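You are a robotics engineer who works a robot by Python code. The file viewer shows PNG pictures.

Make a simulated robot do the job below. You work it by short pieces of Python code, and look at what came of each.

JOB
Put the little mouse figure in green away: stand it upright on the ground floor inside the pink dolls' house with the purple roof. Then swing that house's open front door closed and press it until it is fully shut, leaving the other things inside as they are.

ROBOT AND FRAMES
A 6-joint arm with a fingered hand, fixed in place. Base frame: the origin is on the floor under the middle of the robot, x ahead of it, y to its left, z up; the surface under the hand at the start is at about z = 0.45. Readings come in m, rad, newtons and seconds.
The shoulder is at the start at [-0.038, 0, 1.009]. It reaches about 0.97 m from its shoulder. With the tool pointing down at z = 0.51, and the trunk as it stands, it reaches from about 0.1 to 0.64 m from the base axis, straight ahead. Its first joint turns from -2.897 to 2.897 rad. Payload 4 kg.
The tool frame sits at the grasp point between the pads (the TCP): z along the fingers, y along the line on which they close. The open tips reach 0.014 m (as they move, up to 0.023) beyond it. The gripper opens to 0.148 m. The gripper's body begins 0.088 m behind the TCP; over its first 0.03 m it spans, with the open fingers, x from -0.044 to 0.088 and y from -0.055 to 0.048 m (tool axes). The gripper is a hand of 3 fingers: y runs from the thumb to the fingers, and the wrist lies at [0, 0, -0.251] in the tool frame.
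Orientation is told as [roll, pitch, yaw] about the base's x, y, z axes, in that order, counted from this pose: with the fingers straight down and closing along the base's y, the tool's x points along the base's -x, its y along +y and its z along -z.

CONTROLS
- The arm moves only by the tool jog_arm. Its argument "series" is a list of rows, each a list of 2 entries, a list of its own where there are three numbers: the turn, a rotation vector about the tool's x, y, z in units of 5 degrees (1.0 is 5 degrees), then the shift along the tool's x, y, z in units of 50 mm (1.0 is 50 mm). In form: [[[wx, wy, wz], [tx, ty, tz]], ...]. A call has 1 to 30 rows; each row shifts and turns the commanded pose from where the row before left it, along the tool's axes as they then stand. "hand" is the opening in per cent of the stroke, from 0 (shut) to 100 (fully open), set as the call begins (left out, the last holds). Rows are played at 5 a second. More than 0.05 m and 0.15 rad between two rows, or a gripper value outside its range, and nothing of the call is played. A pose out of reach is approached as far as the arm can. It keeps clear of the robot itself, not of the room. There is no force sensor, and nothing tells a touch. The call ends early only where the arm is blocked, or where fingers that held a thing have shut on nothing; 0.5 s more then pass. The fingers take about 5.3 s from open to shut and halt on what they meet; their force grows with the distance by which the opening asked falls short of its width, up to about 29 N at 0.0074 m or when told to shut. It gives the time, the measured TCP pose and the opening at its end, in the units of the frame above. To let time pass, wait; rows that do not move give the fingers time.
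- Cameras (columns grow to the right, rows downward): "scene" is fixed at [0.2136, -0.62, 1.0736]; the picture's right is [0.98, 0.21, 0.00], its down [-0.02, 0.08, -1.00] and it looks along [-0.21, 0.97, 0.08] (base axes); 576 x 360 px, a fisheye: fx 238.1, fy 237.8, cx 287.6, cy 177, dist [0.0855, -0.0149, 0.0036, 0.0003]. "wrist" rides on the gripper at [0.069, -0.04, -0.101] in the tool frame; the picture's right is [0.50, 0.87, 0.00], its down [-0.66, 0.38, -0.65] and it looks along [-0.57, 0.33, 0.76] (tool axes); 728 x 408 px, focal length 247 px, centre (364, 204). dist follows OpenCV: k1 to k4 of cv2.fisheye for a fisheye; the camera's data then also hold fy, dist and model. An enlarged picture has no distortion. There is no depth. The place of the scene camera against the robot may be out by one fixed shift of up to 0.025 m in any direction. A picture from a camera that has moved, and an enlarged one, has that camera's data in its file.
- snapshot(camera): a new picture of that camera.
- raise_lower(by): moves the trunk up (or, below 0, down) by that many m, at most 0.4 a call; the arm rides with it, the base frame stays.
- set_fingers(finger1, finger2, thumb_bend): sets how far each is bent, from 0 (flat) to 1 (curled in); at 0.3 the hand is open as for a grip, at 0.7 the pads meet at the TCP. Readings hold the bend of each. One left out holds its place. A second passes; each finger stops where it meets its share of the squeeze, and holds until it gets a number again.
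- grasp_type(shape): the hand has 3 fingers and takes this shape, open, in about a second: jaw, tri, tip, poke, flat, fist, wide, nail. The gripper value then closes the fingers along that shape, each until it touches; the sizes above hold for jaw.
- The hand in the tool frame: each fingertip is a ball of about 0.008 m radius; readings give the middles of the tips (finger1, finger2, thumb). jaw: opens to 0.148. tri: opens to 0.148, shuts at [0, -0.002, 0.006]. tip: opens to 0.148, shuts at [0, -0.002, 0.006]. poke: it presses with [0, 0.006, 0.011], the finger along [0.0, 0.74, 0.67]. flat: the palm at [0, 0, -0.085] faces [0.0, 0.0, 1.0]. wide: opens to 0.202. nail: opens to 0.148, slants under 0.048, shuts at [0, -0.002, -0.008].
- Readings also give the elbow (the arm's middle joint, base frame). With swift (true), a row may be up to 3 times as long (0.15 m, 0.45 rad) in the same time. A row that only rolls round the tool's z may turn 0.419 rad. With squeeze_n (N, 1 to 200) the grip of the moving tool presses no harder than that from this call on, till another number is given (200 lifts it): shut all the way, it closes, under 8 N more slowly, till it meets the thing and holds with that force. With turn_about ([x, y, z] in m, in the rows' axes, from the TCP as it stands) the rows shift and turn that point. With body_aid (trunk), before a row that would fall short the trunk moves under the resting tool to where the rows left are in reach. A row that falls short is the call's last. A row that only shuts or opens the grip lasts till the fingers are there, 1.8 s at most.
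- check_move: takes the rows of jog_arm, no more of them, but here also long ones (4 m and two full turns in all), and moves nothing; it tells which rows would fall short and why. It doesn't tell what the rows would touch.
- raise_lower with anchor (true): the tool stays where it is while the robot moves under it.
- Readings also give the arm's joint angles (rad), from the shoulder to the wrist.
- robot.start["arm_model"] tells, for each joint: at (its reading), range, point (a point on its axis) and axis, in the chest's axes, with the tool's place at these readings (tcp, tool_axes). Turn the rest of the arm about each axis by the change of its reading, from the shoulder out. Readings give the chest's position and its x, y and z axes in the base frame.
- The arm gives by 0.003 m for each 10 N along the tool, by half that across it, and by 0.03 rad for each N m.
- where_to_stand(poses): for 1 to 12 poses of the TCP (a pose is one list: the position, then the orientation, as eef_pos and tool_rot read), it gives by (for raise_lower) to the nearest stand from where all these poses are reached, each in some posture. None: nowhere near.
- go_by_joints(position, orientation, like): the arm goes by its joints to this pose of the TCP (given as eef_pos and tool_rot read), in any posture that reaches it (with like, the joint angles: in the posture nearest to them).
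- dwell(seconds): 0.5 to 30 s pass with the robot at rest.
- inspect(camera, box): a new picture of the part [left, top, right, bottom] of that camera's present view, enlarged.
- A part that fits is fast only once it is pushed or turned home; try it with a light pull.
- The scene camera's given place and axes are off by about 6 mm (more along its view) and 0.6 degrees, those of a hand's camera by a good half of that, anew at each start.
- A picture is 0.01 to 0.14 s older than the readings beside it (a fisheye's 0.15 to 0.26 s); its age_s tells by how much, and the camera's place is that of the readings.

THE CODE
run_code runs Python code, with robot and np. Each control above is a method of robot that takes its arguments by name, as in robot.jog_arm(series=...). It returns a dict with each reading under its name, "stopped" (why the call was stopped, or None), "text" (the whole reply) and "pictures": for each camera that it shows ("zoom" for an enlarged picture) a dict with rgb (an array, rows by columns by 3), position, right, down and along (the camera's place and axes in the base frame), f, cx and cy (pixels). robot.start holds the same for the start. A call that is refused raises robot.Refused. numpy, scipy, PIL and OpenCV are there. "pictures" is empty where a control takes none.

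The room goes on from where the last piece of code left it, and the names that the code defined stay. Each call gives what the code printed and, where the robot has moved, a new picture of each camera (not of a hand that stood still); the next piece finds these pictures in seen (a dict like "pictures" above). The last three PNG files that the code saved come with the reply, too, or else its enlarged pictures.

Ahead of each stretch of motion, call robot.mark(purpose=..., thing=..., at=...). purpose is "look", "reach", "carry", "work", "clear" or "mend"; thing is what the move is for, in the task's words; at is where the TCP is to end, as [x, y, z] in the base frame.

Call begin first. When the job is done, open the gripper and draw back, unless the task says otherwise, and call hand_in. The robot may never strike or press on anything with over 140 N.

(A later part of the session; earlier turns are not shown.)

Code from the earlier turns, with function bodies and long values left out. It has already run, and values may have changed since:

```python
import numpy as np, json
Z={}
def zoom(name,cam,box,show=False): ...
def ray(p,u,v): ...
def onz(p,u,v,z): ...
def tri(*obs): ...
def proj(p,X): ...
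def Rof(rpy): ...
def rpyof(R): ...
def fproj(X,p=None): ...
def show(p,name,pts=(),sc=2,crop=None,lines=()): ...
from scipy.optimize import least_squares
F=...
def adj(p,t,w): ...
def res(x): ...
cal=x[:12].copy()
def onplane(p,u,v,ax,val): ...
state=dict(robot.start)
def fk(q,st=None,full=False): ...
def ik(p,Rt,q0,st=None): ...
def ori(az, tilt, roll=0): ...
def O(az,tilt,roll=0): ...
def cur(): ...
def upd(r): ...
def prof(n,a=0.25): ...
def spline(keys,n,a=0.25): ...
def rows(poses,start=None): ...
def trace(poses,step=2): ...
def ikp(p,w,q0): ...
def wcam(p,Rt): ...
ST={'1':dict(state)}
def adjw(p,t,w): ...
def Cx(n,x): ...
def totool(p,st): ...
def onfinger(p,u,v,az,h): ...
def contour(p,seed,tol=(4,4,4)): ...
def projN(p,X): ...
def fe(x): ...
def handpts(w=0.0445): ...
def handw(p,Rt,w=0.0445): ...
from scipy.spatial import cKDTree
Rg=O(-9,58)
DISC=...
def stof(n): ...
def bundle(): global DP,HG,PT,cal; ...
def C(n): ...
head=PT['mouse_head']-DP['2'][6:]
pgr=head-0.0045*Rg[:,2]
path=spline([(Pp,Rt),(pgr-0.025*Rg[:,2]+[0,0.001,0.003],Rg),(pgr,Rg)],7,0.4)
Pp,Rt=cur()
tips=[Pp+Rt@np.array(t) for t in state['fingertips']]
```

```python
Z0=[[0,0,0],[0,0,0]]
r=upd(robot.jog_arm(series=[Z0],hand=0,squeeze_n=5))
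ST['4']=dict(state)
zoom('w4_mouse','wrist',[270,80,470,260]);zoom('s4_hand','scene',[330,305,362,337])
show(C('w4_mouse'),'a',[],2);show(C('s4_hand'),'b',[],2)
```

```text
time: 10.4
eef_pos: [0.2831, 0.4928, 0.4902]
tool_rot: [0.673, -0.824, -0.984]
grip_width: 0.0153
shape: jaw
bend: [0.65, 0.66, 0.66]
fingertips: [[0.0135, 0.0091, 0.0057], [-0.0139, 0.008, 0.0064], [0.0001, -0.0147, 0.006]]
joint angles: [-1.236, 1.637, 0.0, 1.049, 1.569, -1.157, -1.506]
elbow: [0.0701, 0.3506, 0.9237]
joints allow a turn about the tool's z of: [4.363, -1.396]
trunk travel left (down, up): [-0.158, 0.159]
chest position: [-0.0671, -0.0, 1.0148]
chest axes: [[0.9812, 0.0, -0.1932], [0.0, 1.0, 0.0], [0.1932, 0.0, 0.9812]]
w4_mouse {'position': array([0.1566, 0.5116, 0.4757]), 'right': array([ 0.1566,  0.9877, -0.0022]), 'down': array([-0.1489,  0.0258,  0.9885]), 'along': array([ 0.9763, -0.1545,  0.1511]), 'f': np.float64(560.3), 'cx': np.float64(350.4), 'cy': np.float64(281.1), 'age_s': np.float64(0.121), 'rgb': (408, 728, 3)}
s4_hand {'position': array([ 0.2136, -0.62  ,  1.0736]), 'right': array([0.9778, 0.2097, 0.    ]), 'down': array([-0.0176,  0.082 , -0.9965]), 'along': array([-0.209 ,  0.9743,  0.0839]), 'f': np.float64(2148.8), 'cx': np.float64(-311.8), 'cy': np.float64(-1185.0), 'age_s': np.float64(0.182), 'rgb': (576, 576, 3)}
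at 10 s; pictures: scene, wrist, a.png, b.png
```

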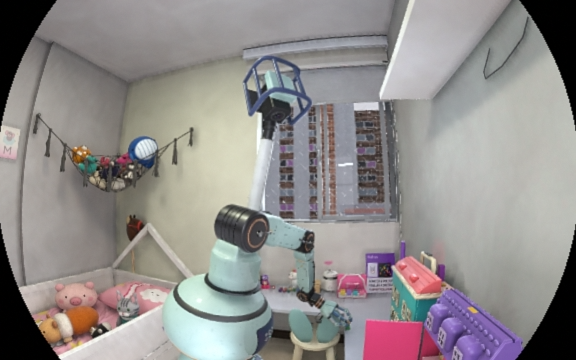

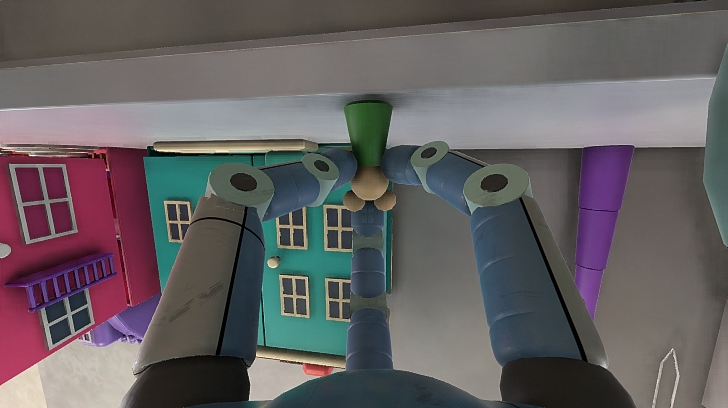

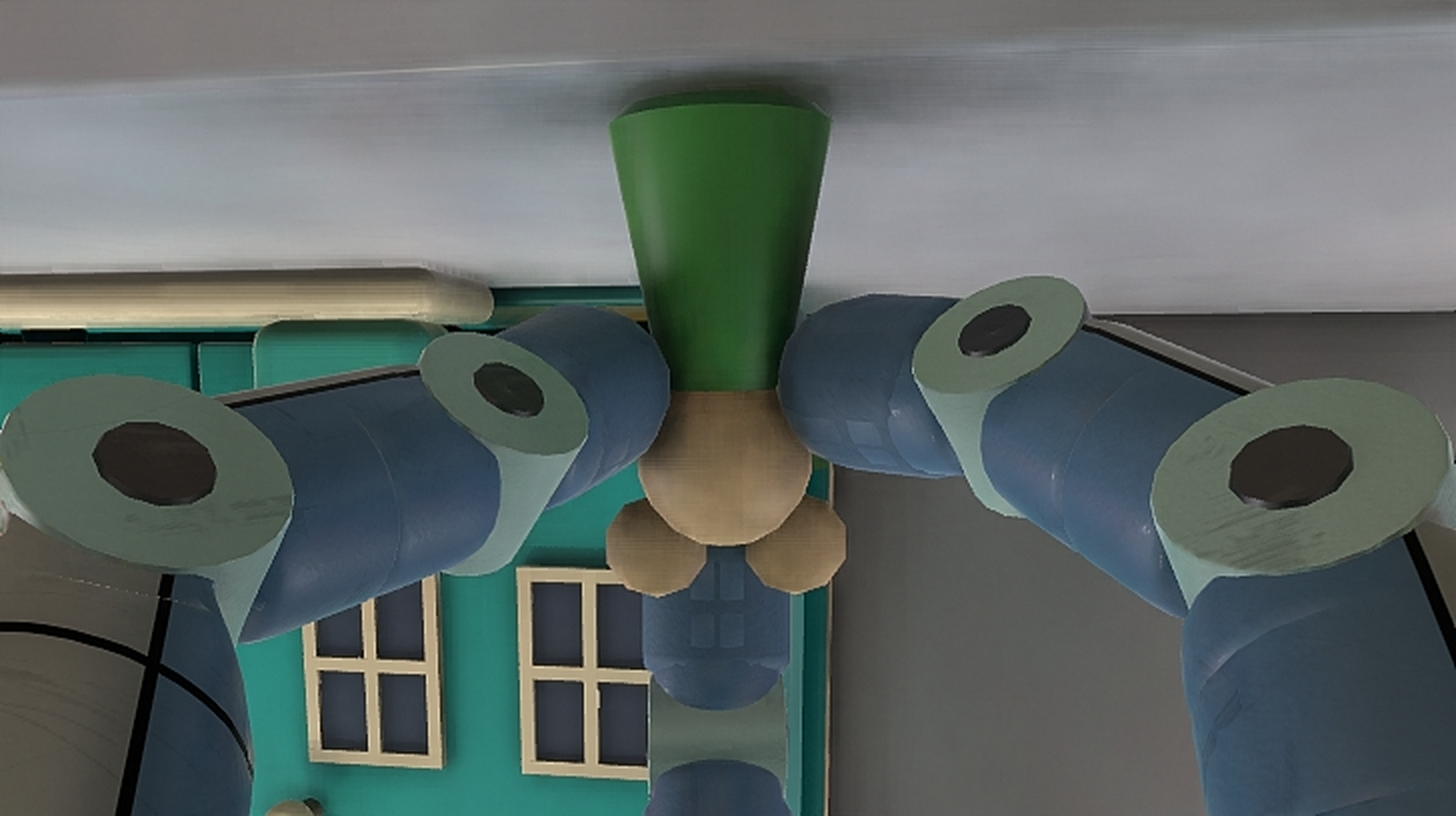

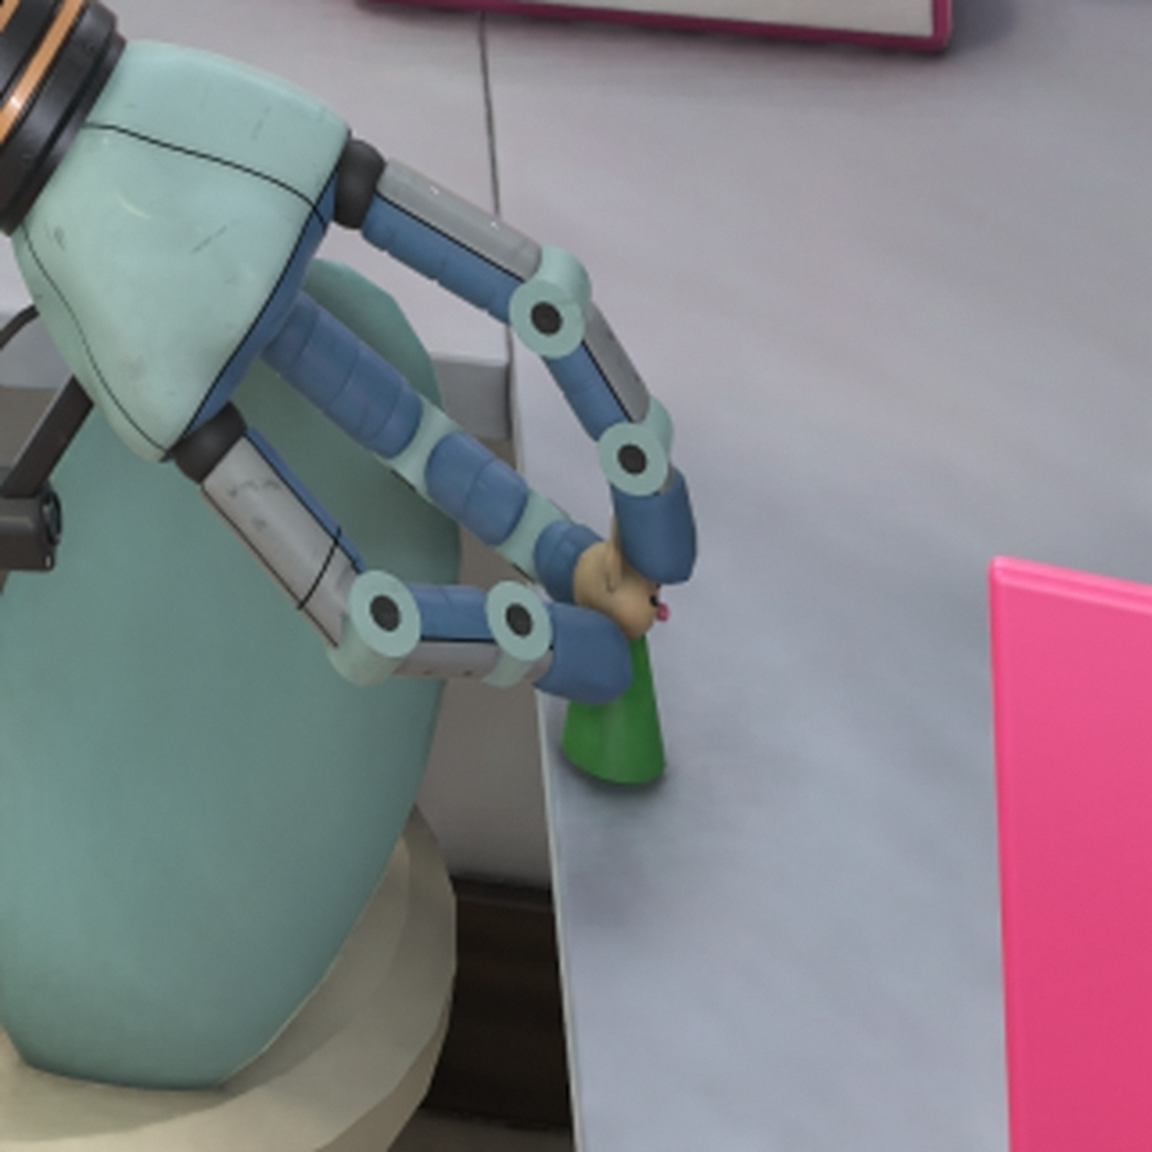

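```python
HINGE=np.array([0.4865,0.0445])
def box(lo,hi,d=0.004):
    g=np.stack(np.meshgrid(*[np.linspace(a,b,max(2,int((b-a)/d)+1)) for a,b in zip(lo,hi)]),-1).reshape(-1,3);return g
def doorpts(ang):
    # door frame: s from hinge to free edge, n outward
    L=np.r_[box([0,-.003,.469],[.172,.003,.723]),box([.03,.003,.612],[.142,.028,.648]),box([.133,.003,.563],[.151,.02,.581])]
    a=np.radians(ang);es=np.array([-np.sin(a),-np.cos(a)]);en=np.array([-np.cos(a),np.sin(a)])
    return np.c_[HINGE+L[:,:1]*es+L[:,1:2]*en,L[:,2]]
ang0=np.degrees(np.arctan2(HINGE[0]-0.319,HINGE[1]-0.0729));print(ang0)
OB={'door':doorpts(ang0),'cdoor':np.r_[box([.484,-.295,.469],[.49,-.124,.723]),box([.458,-.265,.612],[.485,-.157,.648]),box([.467,-.161,.561],[.485,-.143,.579])],
'roof':np.r_[box([.47,-.28,.722],[.48,.03,.80])],'upfloor':box([.494,-.125,.594],[.56,.04,.602],.002),'wall':box([.491,.038,.45],[.58,.045,.723]),
'table':box([.267,-.3,.448],[.5,.6,.45],.006),'steps':box([.45,-.1,.45],[.492,.025,.464]),'teal':box([.46,.11,.45],[.465,.5,.78],.006),'furn':box([.547,-.085,.454],[.58,.012,.51])}
TR={k:cKDTree(v) for k,v in OB.items()}
def clear(poses,w=0.02,mouse=None,skip=()):
    out={}
    for i,(p,Rt) in enumerate(poses):
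        X,rr=handw(np.array(p),Rt,w)
        if mouse is not None: X=np.r_[X,p+mouse[:,:3]@Rt.T];rr=np.r_[rr,mouse[:,3]]
        for k,t in TR.items():
            if k in skip: continue
            d=(t.query(X)[0]-rr).min()
            if k not in out or d<out[k][0]: out[k]=(round(float(d),4),i)
    return out
Pp,Rt=cur()
MO=np.array([[*(Rt.T@(np.array([0.285+0.011*np.cos(a),0.491+0.011*np.sin(a),0.452])-Pp)),0.001] for a in np.linspace(0,6.28,12)])
lift=spline([(Pp,Rt),([0.286,0.490,0.51],O(-9.5,58)),([0.297,0.473,0.545],O(-11,57))],5,0.4)
keys=[lift[-1],([0.355,0.30,0.715],O(-22,52)),([0.40,0.09,0.80],O(-34,47)),([0.415,-0.045,0.785],O(-34,47)),([0.42,-0.075,0.66],O(-17,54)),([0.435,-0.062,0.535],O(0,60))]
carry=spline(keys,28,0.18)
q=trace(lift+carry,3);print(clear(carry,mouse=MO))
print(robot.check_move(series=rows(lift[-1:]+carry))['text'])
print('chest',onplane(C('s_wide'),118.5,215,1,0),'knee',onplane(C('s_wide'),172,500,1,-0.13),onplane(C('s_wide'),179,375,1,0.13))
```

```text
99.62310924539482
0 [0.2839 0.4922 0.4966] [-1.2359  1.6191  0.      1.0718  1.5683 -1.1596 -1.5   ] 0.0 wrist [0.0741 0.526  0.6296]
3 [0.295  0.4763 0.5397] [-1.2215  1.4721  0.      1.2606  1.5658 -1.1515 -1.451 ] 0.0 wrist [0.088  0.5155 0.6754]
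6 [0.3023 0.4582 0.5616] [-1.2041  1.3888  0.      1.378   1.5562 -1.1412 -1.4115] 0.0 wrist [0.0976 0.5013 0.6997]
9 [0.3248 0.3947 0.6306] [-1.139   1.1419  0.      1.6959  1.531  -1.109  -1.3242] 0.0 wrist [0.1278 0.4505 0.7753]
12 [0.3502 0.3163 0.7026] [-1.0385  0.8831  0.      1.9665  1.5178 -1.0604 -1.2986] 0.0 wrist [0.1645 0.3872 0.8552]
15 [0.374  0.2287 0.7582] [-0.8941  0.654   0.      2.1625  1.5029 -0.9931 -1.3219] 0.0 wrist [0.2028 0.3153 0.9195]
18 [0.3947 0.1251 0.7937] [-0.6757  0.4634  0.      2.3168  1.4213 -0.898  -1.3513] 0.0 wrist [0.2388 0.2247 0.9627]
21 [0.4103 0.0042 0.8031] [-0.3499  0.3566  0.      2.4328  1.1411 -0.7811 -1.3014] 0.0 wrist [0.2635 0.1101 0.9764]
24 [ 0.417  -0.0687  0.7465] [-0.0752  0.5524  0.      2.4834  0.5505 -0.9399 -1.0005] 0.0 wrist [0.251  0.0228 0.9104]
27 [ 0.4216 -0.0737  0.6385] [ 0.0793  0.9907  0.      2.359   0.1316 -1.3574 -0.9668] 0.0 wrist [ 0.2222 -0.0238  0.7819]
30 [ 0.4321 -0.0646  0.554 ] [ 0.1737  1.2746  0.      2.1246 -0.1255 -1.4818 -1.0718] 0.0 wrist [ 0.2172 -0.055   0.6826]
32 [ 0.435 -0.062  0.535] [ 0.1923  1.332   0.      2.0594 -0.1824 -1.4871 -1.0947] 0.0 wrist [ 0.218  -0.062   0.6603]
max step 0.041999380861938274 0.09690534397706488
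{'door': (0.0397, 14), 'cdoor': (0.0579, 21), 'roof': (0.0292, 20), 'upfloor': (0.0426, 24), 'wall': (0.0891, 15), 'table': (0.0456, 27), 'steps': (0.0323, 27), 'teal': (0.0457, 14), 'furn': (0.0963, 27)}
every row is in reach
fingertips at the last pose, as now bent (base frame): [[0.437, -0.048, 0.526], [0.449, -0.062, 0.547], [0.437, -0.075, 0.527]]
chest [0.0509 0.     0.7437] knee [ 0.1682 -0.13    0.4402] [0.1557 0.13   0.3505]
at 10 s; pictures: scene, wrist
```

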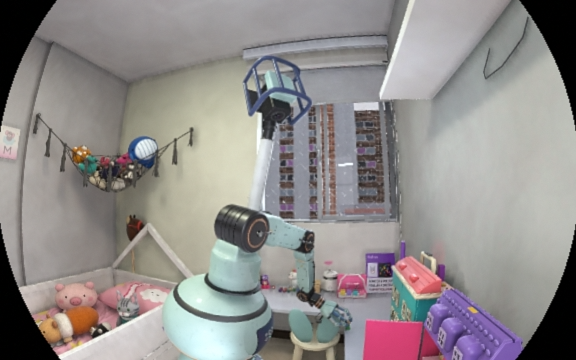

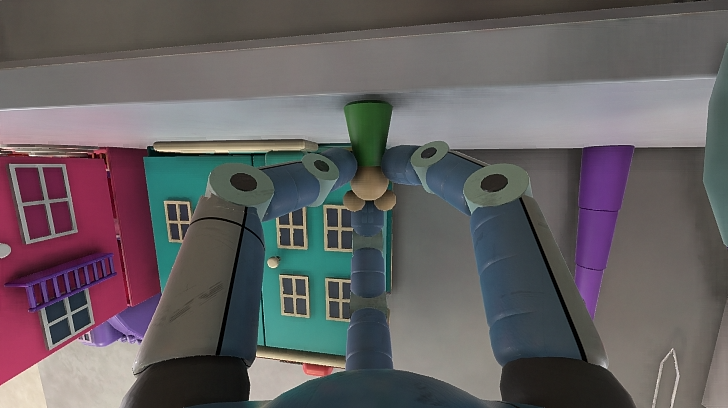

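```python
robot.mark(purpose='carry',thing='little mouse figure in green',at=[0.517,-0.06,0.495])
r=upd(robot.jog_arm(series=rows(lift)))
ST['5']=dict(state)
zoom('w5_mouse','wrist',[270,80,470,260]);zoom('s5_hand','scene',[333,298,365,330])
show(C('w5_mouse'),'a',[],2);show(C('s5_hand'),'b',[],2)
```

```text
time: 11.9
eef_pos: [0.2965, 0.4732, 0.5456]
tool_rot: [0.661, -0.817, -1.007]
grip_width: 0.0149
shape: jaw
bend: [0.65, 0.66, 0.66]
fingertips: [[0.0135, 0.0091, 0.0057], [-0.0139, 0.008, 0.0064], [0.0001, -0.0147, 0.006]]
joint angles: [-1.218, 1.454, 0.0, 1.29, 1.559, -1.152, -1.44]
elbow: [0.0904, 0.3541, 0.9904]
joints allow a turn about the tool's z of: [4.363, -1.571]
trunk travel left (down, up): [-0.158, 0.159]
chest position: [-0.0671, -0.0, 1.0148]
chest axes: [[0.9812, 0.0, -0.1932], [0.0, 1.0, 0.0], [0.1932, 0.0, 0.9812]]
w5_mouse {'position': array([0.1705, 0.4971, 0.5326]), 'right': array([0.1881, 0.9822, 0.0005]), 'down': array([-0.1391,  0.0261,  0.9899]), 'along': array([ 0.9723, -0.1863,  0.1416]), 'f': np.float64(560.3), 'cx': np.float64(350.4), 'cy': np.float64(281.1), 'age_s': np.float64(0.13), 'rgb': (408, 728, 3)}
s5_hand {'position': array([ 0.2136, -0.62  ,  1.0736]), 'right': array([0.9778, 0.2097, 0.    ]), 'down': array([-0.0176,  0.082 , -0.9965]), 'along': array([-0.209 ,  0.9743,  0.0839]), 'f': np.float64(2148.8), 'cx': np.float64(-336.6), 'cy': np.float64(-1101.6), 'age_s': np.float64(0.157), 'rgb': (576, 576, 3)}
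at 12 s; pictures: scene, wrist, a.png, b.png
```

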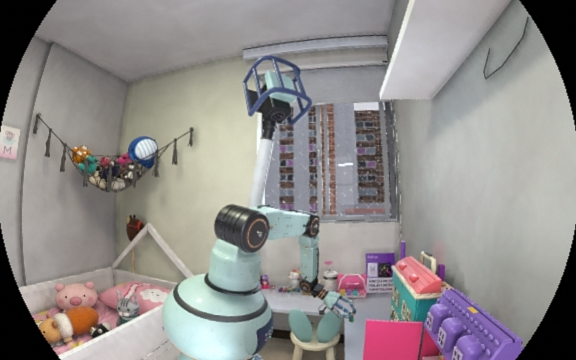

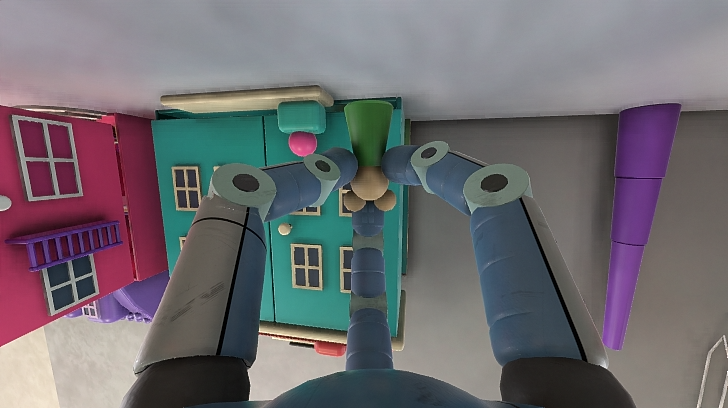

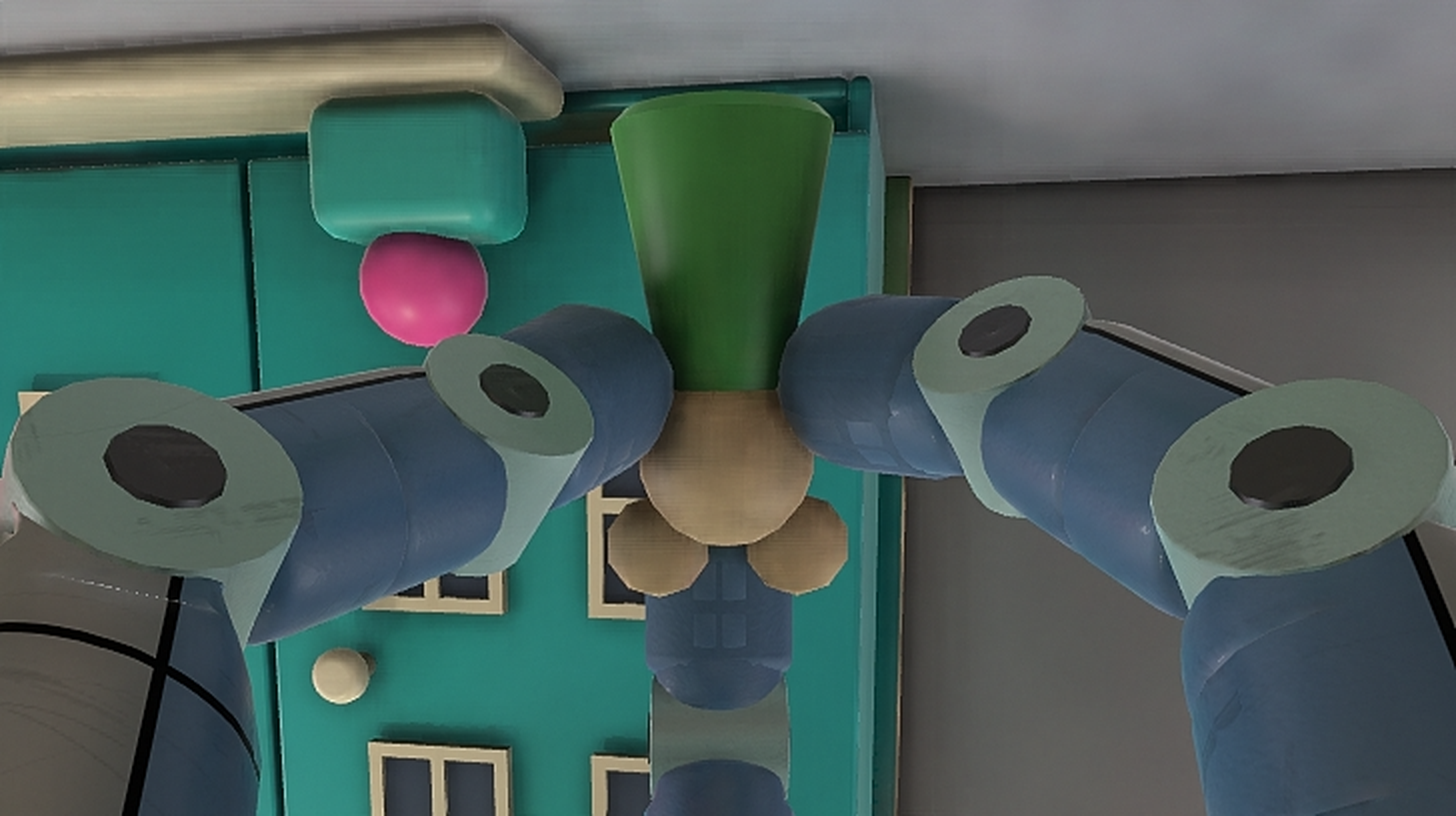

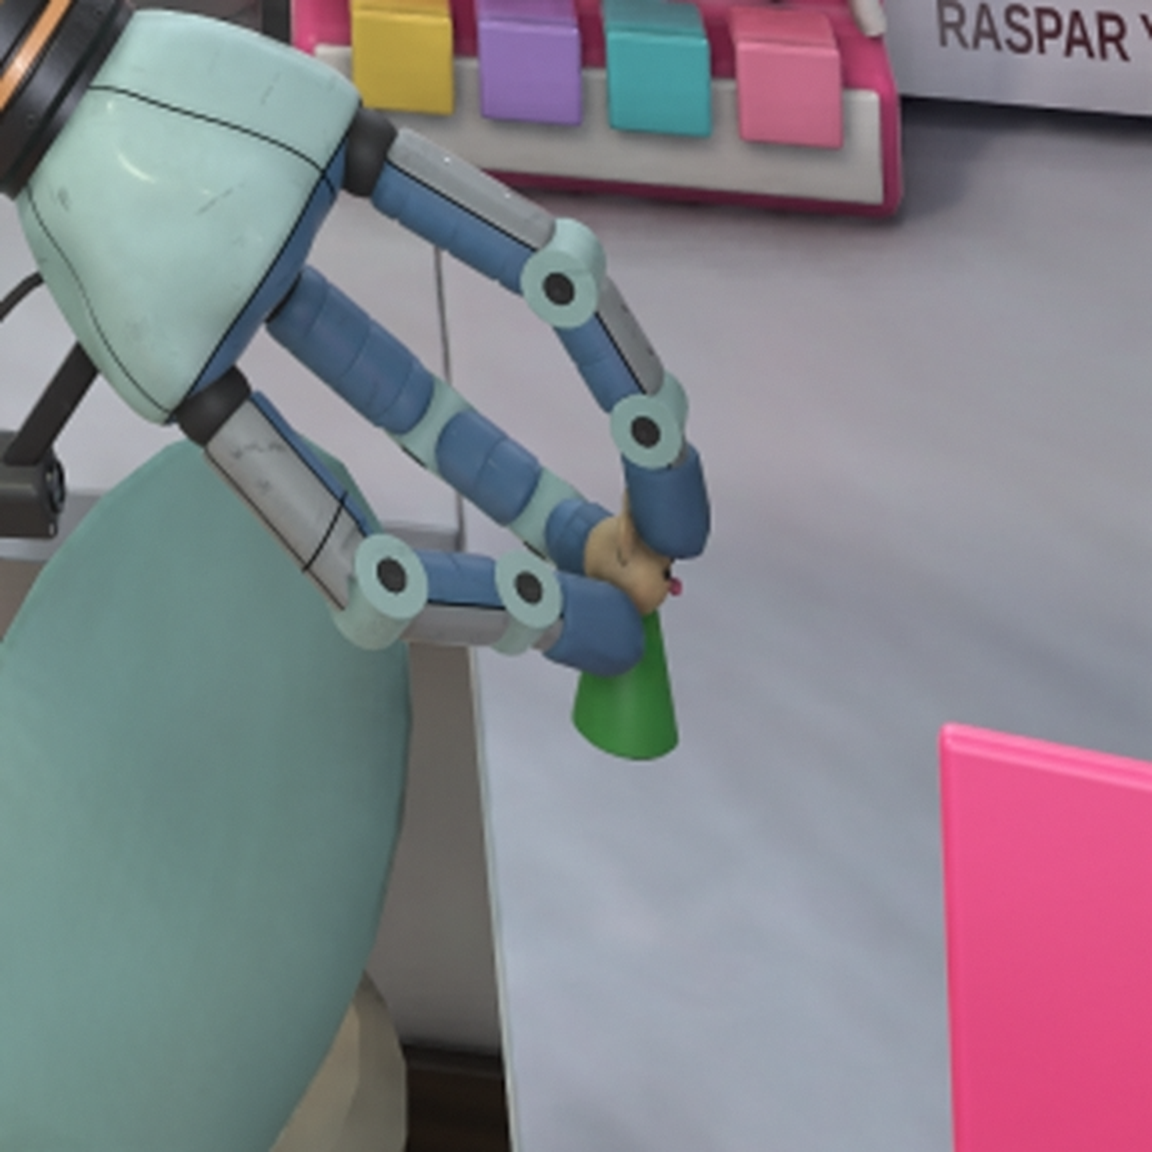

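```python
keys=[cur(),([0.355,0.30,0.715],O(-22,52)),([0.398,0.09,0.80],O(-34,47)),([0.412,-0.045,0.785],O(-34,47)),([0.42,-0.075,0.66],O(-17,54)),([0.44,-0.064,0.53],O(0,61))]
carry=spline(keys,30,0.18)
print(clear(carry,mouse=MO));ck=robot.check_move(series=rows(carry));print(ck['text'])
assert ck['text'].startswith('every row')
robot.mark(purpose='carry',thing='little mouse figure in green',at=[0.517,-0.06,0.495])
r=upd(robot.jog_arm(series=rows(carry)))
ST['6']=dict(state);print(carry[-1][0],rpyof(carry[-1][1]))
```

```text
{'door': (0.0395, 15), 'cdoor': (0.0535, 29), 'roof': (0.0305, 22), 'upfloor': (0.0402, 26), 'wall': (0.0897, 29), 'table': (0.0404, 29), 'steps': (0.0273, 29), 'teal': (0.0477, 15), 'furn': (0.0902, 29)}
every row is in reach
fingertips at the last pose, as now bent (base frame): [[0.441, -0.051, 0.52], [0.452, -0.065, 0.541], [0.441, -0.078, 0.52]]
time: 18.1
eef_pos: [0.4394, -0.0649, 0.5293]
tool_rot: [0.735, -0.86, -0.881]
grip_width: 0.0149
shape: jaw
bend: [0.65, 0.66, 0.66]
fingertips: [[0.0141, 0.0083, 0.0073], [-0.0139, 0.008, 0.0064], [0.0001, -0.0147, 0.006]]
joint angles: [0.195, 1.356, 0.0, 2.026, -0.182, -1.497, -1.091]
elbow: [0.3293, -0.0701, 0.9807]
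joints allow a turn about the tool's z of: [4.014, -1.92]
trunk travel left (down, up): [-0.158, 0.159]
chest position: [-0.0671, -0.0001, 1.0148]
chest axes: [[0.9812, 0.0, -0.1932], [0.0, 1.0, 0.0001], [0.1932, -0.0001, 0.9812]]
[ 0.44  -0.064  0.53 ] [ 0.7339 -0.8594 -0.8723]
at 18 s; pictures: scene, wrist
```

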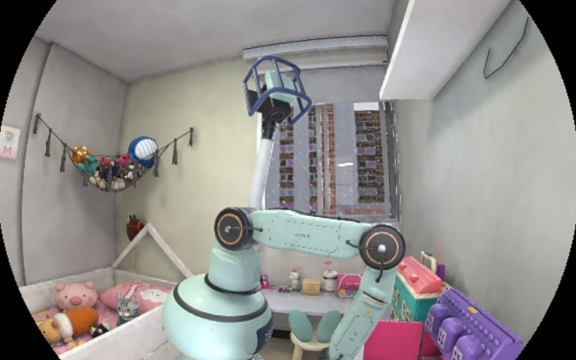

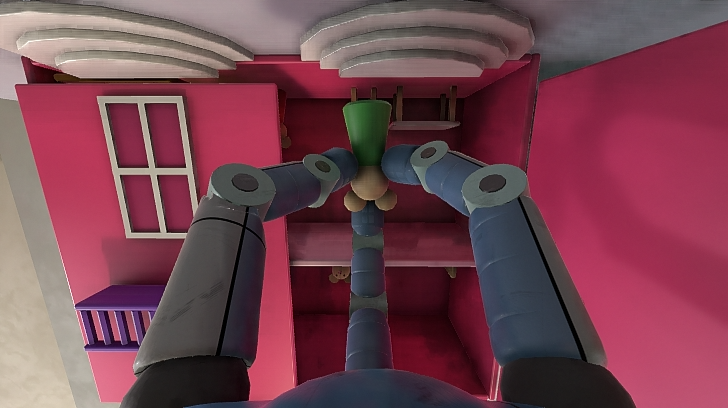

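```python
Z['w6']=seen['wrist']
zoom('w6_in','wrist',[260,20,550,180]);zoom('w6_up','wrist',[260,170,550,330]);zoom('s6_hand','scene',[290,355,520,360])
def bright(p,g=0.7):
    q=dict(p);q['rgb']=(255*(p['rgb']/255.)**g).astype(np.uint8);return q
K=[PT[k] for k in('floor_corner','step_top_far','step_top_near','upfloor_corner','door_bot_hinge')]
show(bright(C('w6_in')),'a',K,2);show(bright(C('w6_up')),'b',K,2);show(C('s6_hand'),'c',K,2)
```

```text
w6_in {'position': array([ 0.3106, -0.064 ,  0.5075]), 'right': array([0.0047, 1.    , 0.0009]), 'down': array([-0.2075,  0.0001,  0.9782]), 'along': array([ 0.9782, -0.0048,  0.2075]), 'f': np.float64(620.6), 'cx': np.float64(261.1), 'cy': np.float64(465.1), 'age_s': np.float64(0.12), 'rgb': (408, 728, 3)}
w6_up {'position': array([ 0.3106, -0.064 ,  0.5075]), 'right': array([0.0047, 1.    , 0.0009]), 'down': array([-0.2075,  0.0001,  0.9782]), 'along': array([ 0.9782, -0.0048,  0.2075]), 'f': np.float64(620.6), 'cx': np.float64(261.1), 'cy': np.float64(88.5), 'age_s': np.float64(0.12), 'rgb': (408, 728, 3)}
s6_hand {'position': array([ 0.2136, -0.62  ,  1.0736]), 'right': array([0.9778, 0.2097, 0.    ]), 'down': array([-0.0176,  0.082 , -0.9965]), 'along': array([-0.209 ,  0.9743,  0.0839]), 'f': np.float64(270.1), 'cx': np.float64(-3.4), 'cy': np.float64(-3.4), 'age_s': np.float64(0.181), 'rgb': (576, 576, 3)}
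at 18 s; pictures: a.png, b.png, c.png
```

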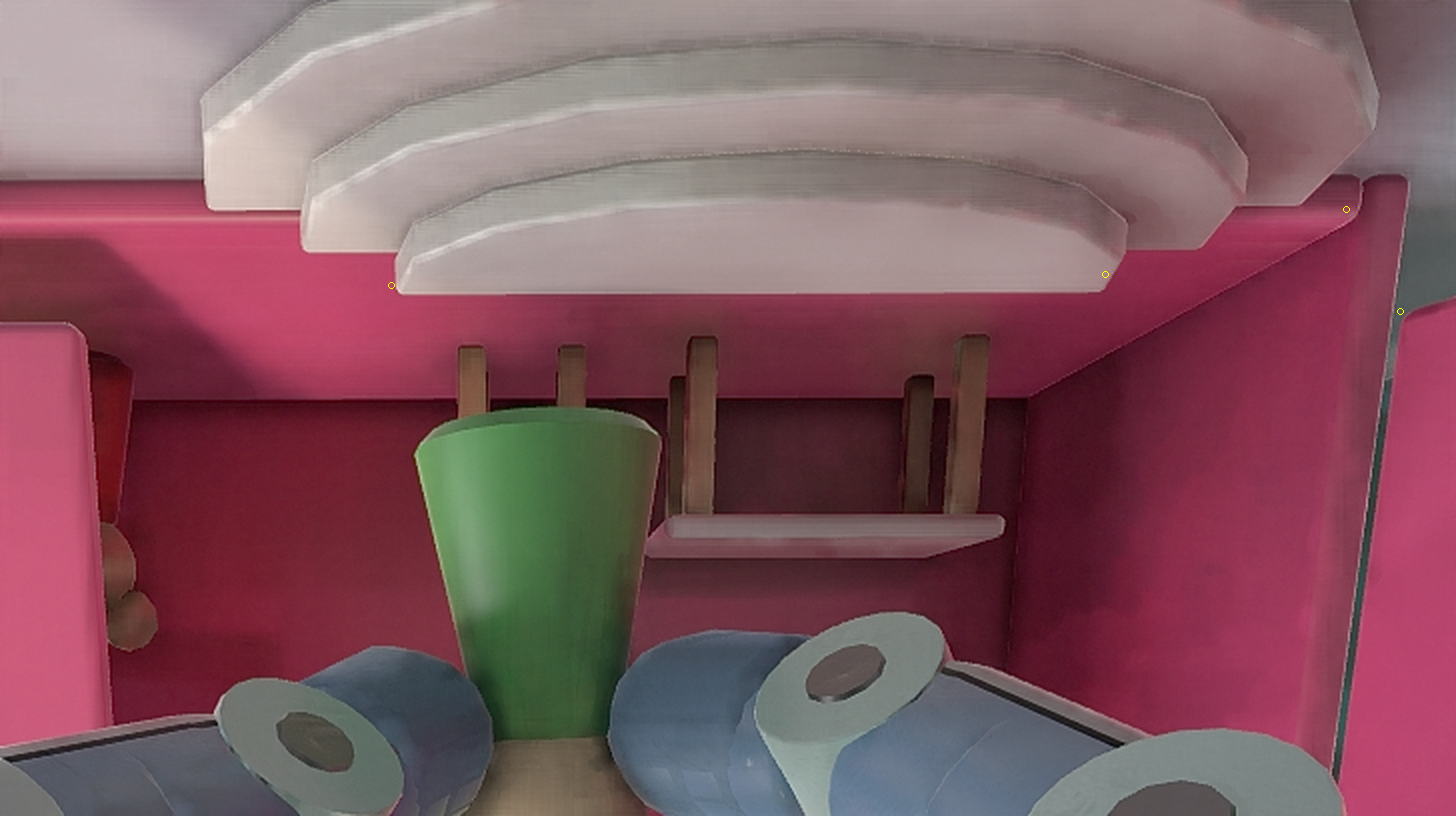

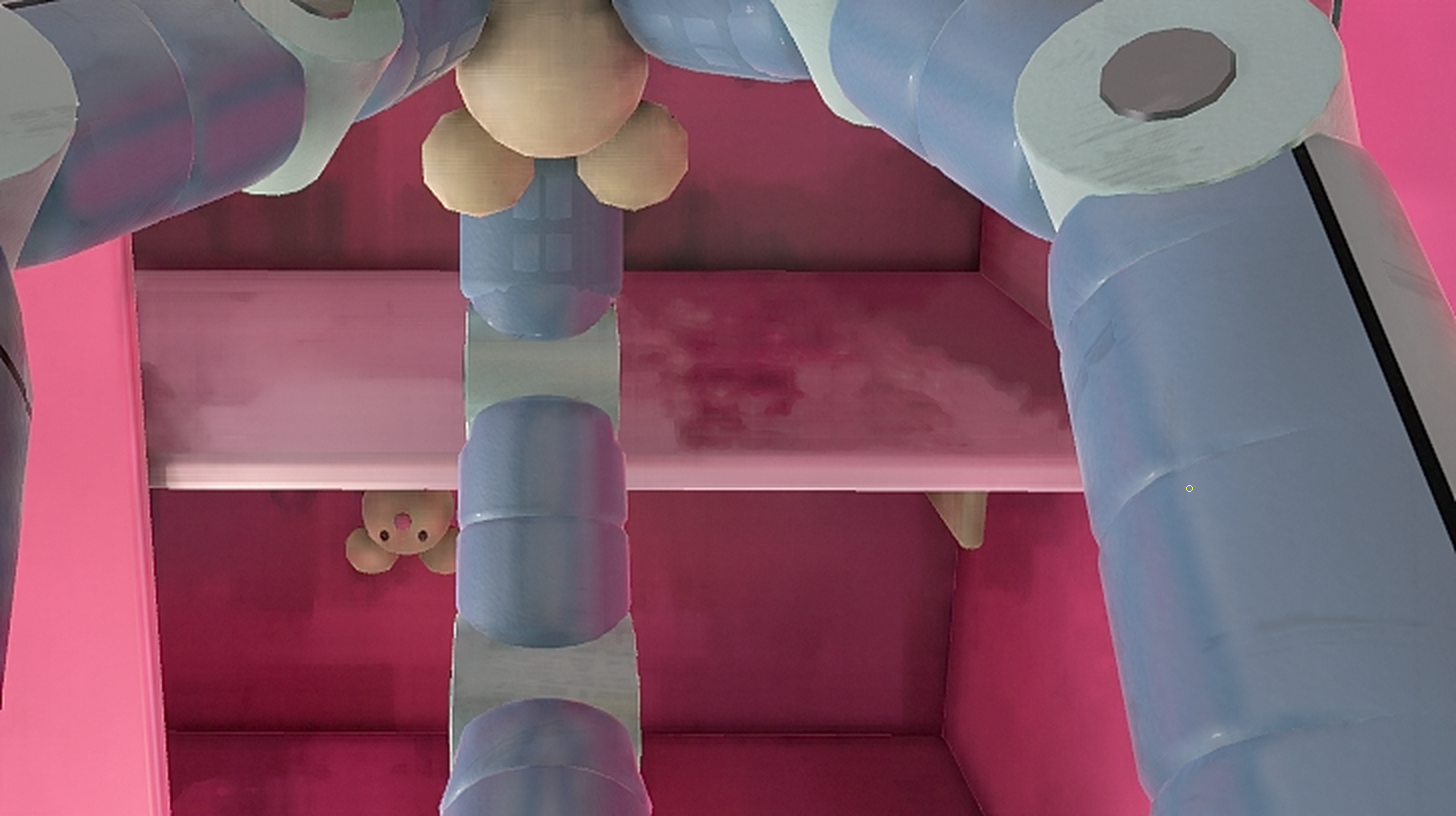

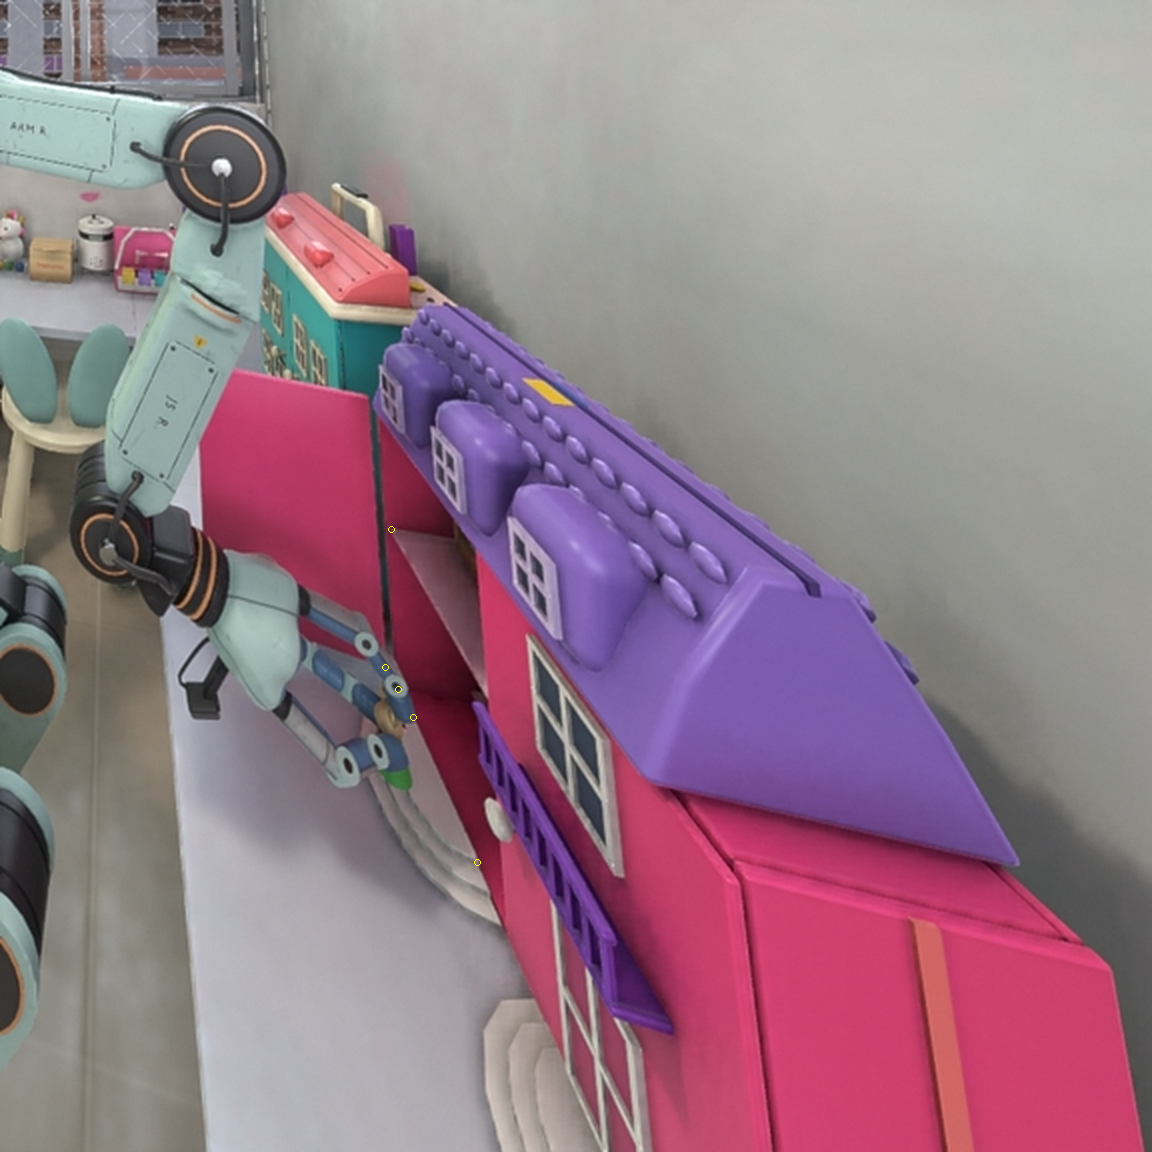

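```python
F['floor_corner']+=[('w6_in',678,109)]
F['step_top_far']+=[('w6_in',551,145.5)]
F['step_top_near']+=[('w6_in',199.5,147)]
F['door_bot_hinge']+=[('w6_in',702,160)]
F['chair1']=[('w_in',244.5,165.5),('w6_in',236,173)]
F['chair2']=[('w_in',268.5,177),('w6_in',286,172.5)]
F['tab1']=[('w_in',301,183.5),('w6_in',352,168.5)]
F['tab2']=[('w_in',358,212),('w6_in',488,167.5)]
F['tabtop_r']=[('w_in',373,240),('w6_in',501,266)]
F['cdoor_bot_free']=[('w_in',229,56.5),('w6_in',39,163)]
F['lowwin_bot_far']+=[('w6',182.5,96.5)]
F['mouse_head']+=[('w3_mouse',359.7,226),('s3_hand',307.5,297.5)]
for k in('4','5'):ST.pop(k,None)
bundle()
c=C('w6_in');cu=C('w6_up')
print('ceiling front',onplane(cu,400,227,0,0.4955),onplane(cu,400,245,0,0.4955))
print('table at house',onplane(c,50,90,0,0.492),'floor edge',onplane(c,50,109,0,0.493))
zf=PT['chair1'][2];print('back wall',onplane(c,200,199.5,2,zf),'red mouse',onplane(c,45,176,2,zf))
zoom('w6_mouse','wrist',[270,80,470,260]);zoom('s6_m','scene',[340,358,500,360])
show(bright(C('w6_mouse')),'a',[],2);show(C('s6_m'),'b',[],2)
```

```text
[ 0.0154 -0.0089  0.0147  0.0137  0.0058  0.0003 -0.0022  0.0041  0.0052 -0.0018  0.0004 -0.0003] 1.96 0.55
{'fP': array([ 0.0561, -0.0435,  0.009 ]), 'fD': array([ 0.0458, -0.0113,  0.0082]), 'tP': array([ 0.0575, -0.0436,  0.0086]), 'tD': array([ 0.0393, -0.015 ,  0.008 ]), 'T': array([ 0.0311,  0.0061, -0.    ])}
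{'0': array([-0.0001,  0.0003,  0.0003,  0.0017,  0.0009, -0.0015, -0.    , -0.    ,  0.    ]), '1': array([ 0.0002, -0.0009,  0.0002, -0.0025,  0.0002, -0.0018, -0.0002,  0.0005, -0.0009]), '2': array([ 0.0007,  0.0005, -0.0002, -0.0013, -0.0014,  0.0019, -0.0009, -0.0003,  0.0004]), '3': array([-0.    ,  0.0001,  0.0005, -0.0001, -0.0007,  0.0002,  0.    ,  0.    , -0.    ]), '6': array([ 0.0003, -0.0003, -0.0003, -0.0015,  0.0006, -0.0001, -0.    , -0.    , -0.    ])}
door_top_free [0.3191 0.0732 0.7226] [[0.0, 0.4], [-0.0, 0.4], [0.1, -0.2], [-0.1, 0.1]]
door_bot_hinge [0.4836 0.0432 0.4699] [[0.1, 0.2], [-0.4, -0.2], [0.2, 0.2]]
mouse_head [0.2871 0.4909 0.4884] [[0.5, 0.1], [0.9, -1.0], [-1.9, 2.4], [0.0, -0.3], [0.3, 0.3], [0.0, 0.2], [0.3, 0.3]]
floor_corner [0.4932 0.0411 0.4551] [[-0.4, -0.6], [0.2, 0.4], [-0.4, -0.4]]
knob [ 0.4724 -0.1516  0.5702] [[-0.1, 0.1], [-0.0, 0.1]]
win_top_far [ 0.4825 -0.1807  0.712 ] [[0.5, -0.6], [0.0, -0.3]]
win_bot_far [ 0.4812 -0.181   0.6487] [[0.7, -0.5], [0.1, -0.4]]
win_bot_near [ 0.4817 -0.2348  0.6488] [[-0.2, 0.2], [-0.0, 0.1]]
win_top_near [ 0.4817 -0.2346  0.7126] [[0.2, -0.2], [0.0, -0.1]]
dorm_bot_near [ 0.4715 -0.1381  0.7486] [[-0.4, 0.7], [0.1, 0.5]]
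dorm_top_near [ 0.4718 -0.1383  0.7878] [[0.1, -0.6], [-0.1, -0.3]]
rail_far [ 0.4612 -0.1595  0.6454] [[-0.1, 0.1], [-0.0, 0.1]]
cdoor_top_hinge [ 0.488  -0.2914  0.7222] [[0.0, -0.0], [0.0, -0.0]]
step_top_far [0.491  0.0082 0.4645] [[-0.1, -0.2], [-0.9, -0.2], [0.2, 0.0]]
lowwin_bot_far [ 0.481  -0.1813  0.479 ] [[0.5, 0.1], [0.4, -0.9], [0.5, 0.4]]
door_top_hinge [0.4837 0.0443 0.7218] [[0.0, 0.1], [-0.2, 0.7], [0.1, 0.4]]
step_top_near [ 0.49   -0.0835  0.4651] [[-0.2, 0.4], [0.8, 0.3], [-0.3, -0.1]]
teal_knob [0.4686 0.2684 0.6171] [[0.2, -0.9], [0.6, -0.1], [0.1, 0.5]]
upfloor_corner [0.4952 0.0378 0.6017] [[-0.9, 0.9], [-0.1, 1.0]]
mouse_nose [0.2972 0.4894 0.4863] [[0.3, -2.2], [0.1, -0.8], [-1.2, 0.3]]
mouse_base [0.2864 0.491  0.451 ] [[0.8, 1.3], [-1.0, 1.9], [0.2, 0.4]]
mouse_ear_near [0.2854 0.4831 0.4985] [[-0.4, -0.8], [-1.7, -0.4], [-0.7, -0.8], [0.1, 0.1]]
teal_knob2 [0.4678 0.3305 0.6164] [[-0.1, -0.2], [0.0, -0.3]]
knob_open [0.3481 0.0849 0.5721] [[0.3, 0.1], [0.0, -0.4]]
chair1 [ 0.5549 -0.0767  0.4562] [[0.1, 0.1], [-0.1, -0.0]]
chair2 [ 0.5548 -0.0587  0.4561] [[-0.5, -0.4], [0.3, 0.1]]
tab1 [ 0.5483 -0.036   0.4563] [[0.3, 0.2], [-0.1, -0.1]]
tab2 [0.5492 0.0116 0.4558] [[-0.3, -0.1], [0.1, 0.0]]
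tabtop_r [0.5443 0.017  0.4892] [[0.6, 0.2], [-0.2, -0.1]]
cdoor_bot_free [ 0.4863 -0.1242  0.4699] [[0.0, 0.1], [-0.0, -0.0]]
ceiling front [ 0.4955 -0.024   0.5948] [ 0.4955 -0.0237  0.6009]
table at house [ 0.492 -0.122  0.451] floor edge [ 0.493  -0.1226  0.4552]
back wall [ 0.6002 -0.0942  0.4562] red mouse [ 0.5593 -0.1469  0.4562]
w6_mouse {'position': array([ 0.3106, -0.064 ,  0.5075]), 'right': array([0.0047, 1.    , 0.0009]), 'down': array([-0.2075,  0.0001,  0.9782]), 'along': array([ 0.9782, -0.0048,  0.2075]), 'f': np.float64(560.3), 'cx': np.float64(350.4), 'cy': np.float64(281.1), 'age_s': np.float64(0.12), 'rgb': (408, 728, 3)}
s6_m {'position': array([ 0.2136, -0.62  ,  1.0736]), 'right': array([0.9778, 0.2097, 0.    ]), 'down': array([-0.0176,  0.082 , -0.9965]), 'along': array([-0.209 ,  0.9743,  0.0839]), 'f': np.float64(492.6), 'cx': np.float64(-129.7), 'cy': np.float64(-240.5), 'age_s': np.float64(0.181), 'rgb': (576, 576, 3)}
at 18 s; pictures: a.png, b.png
```

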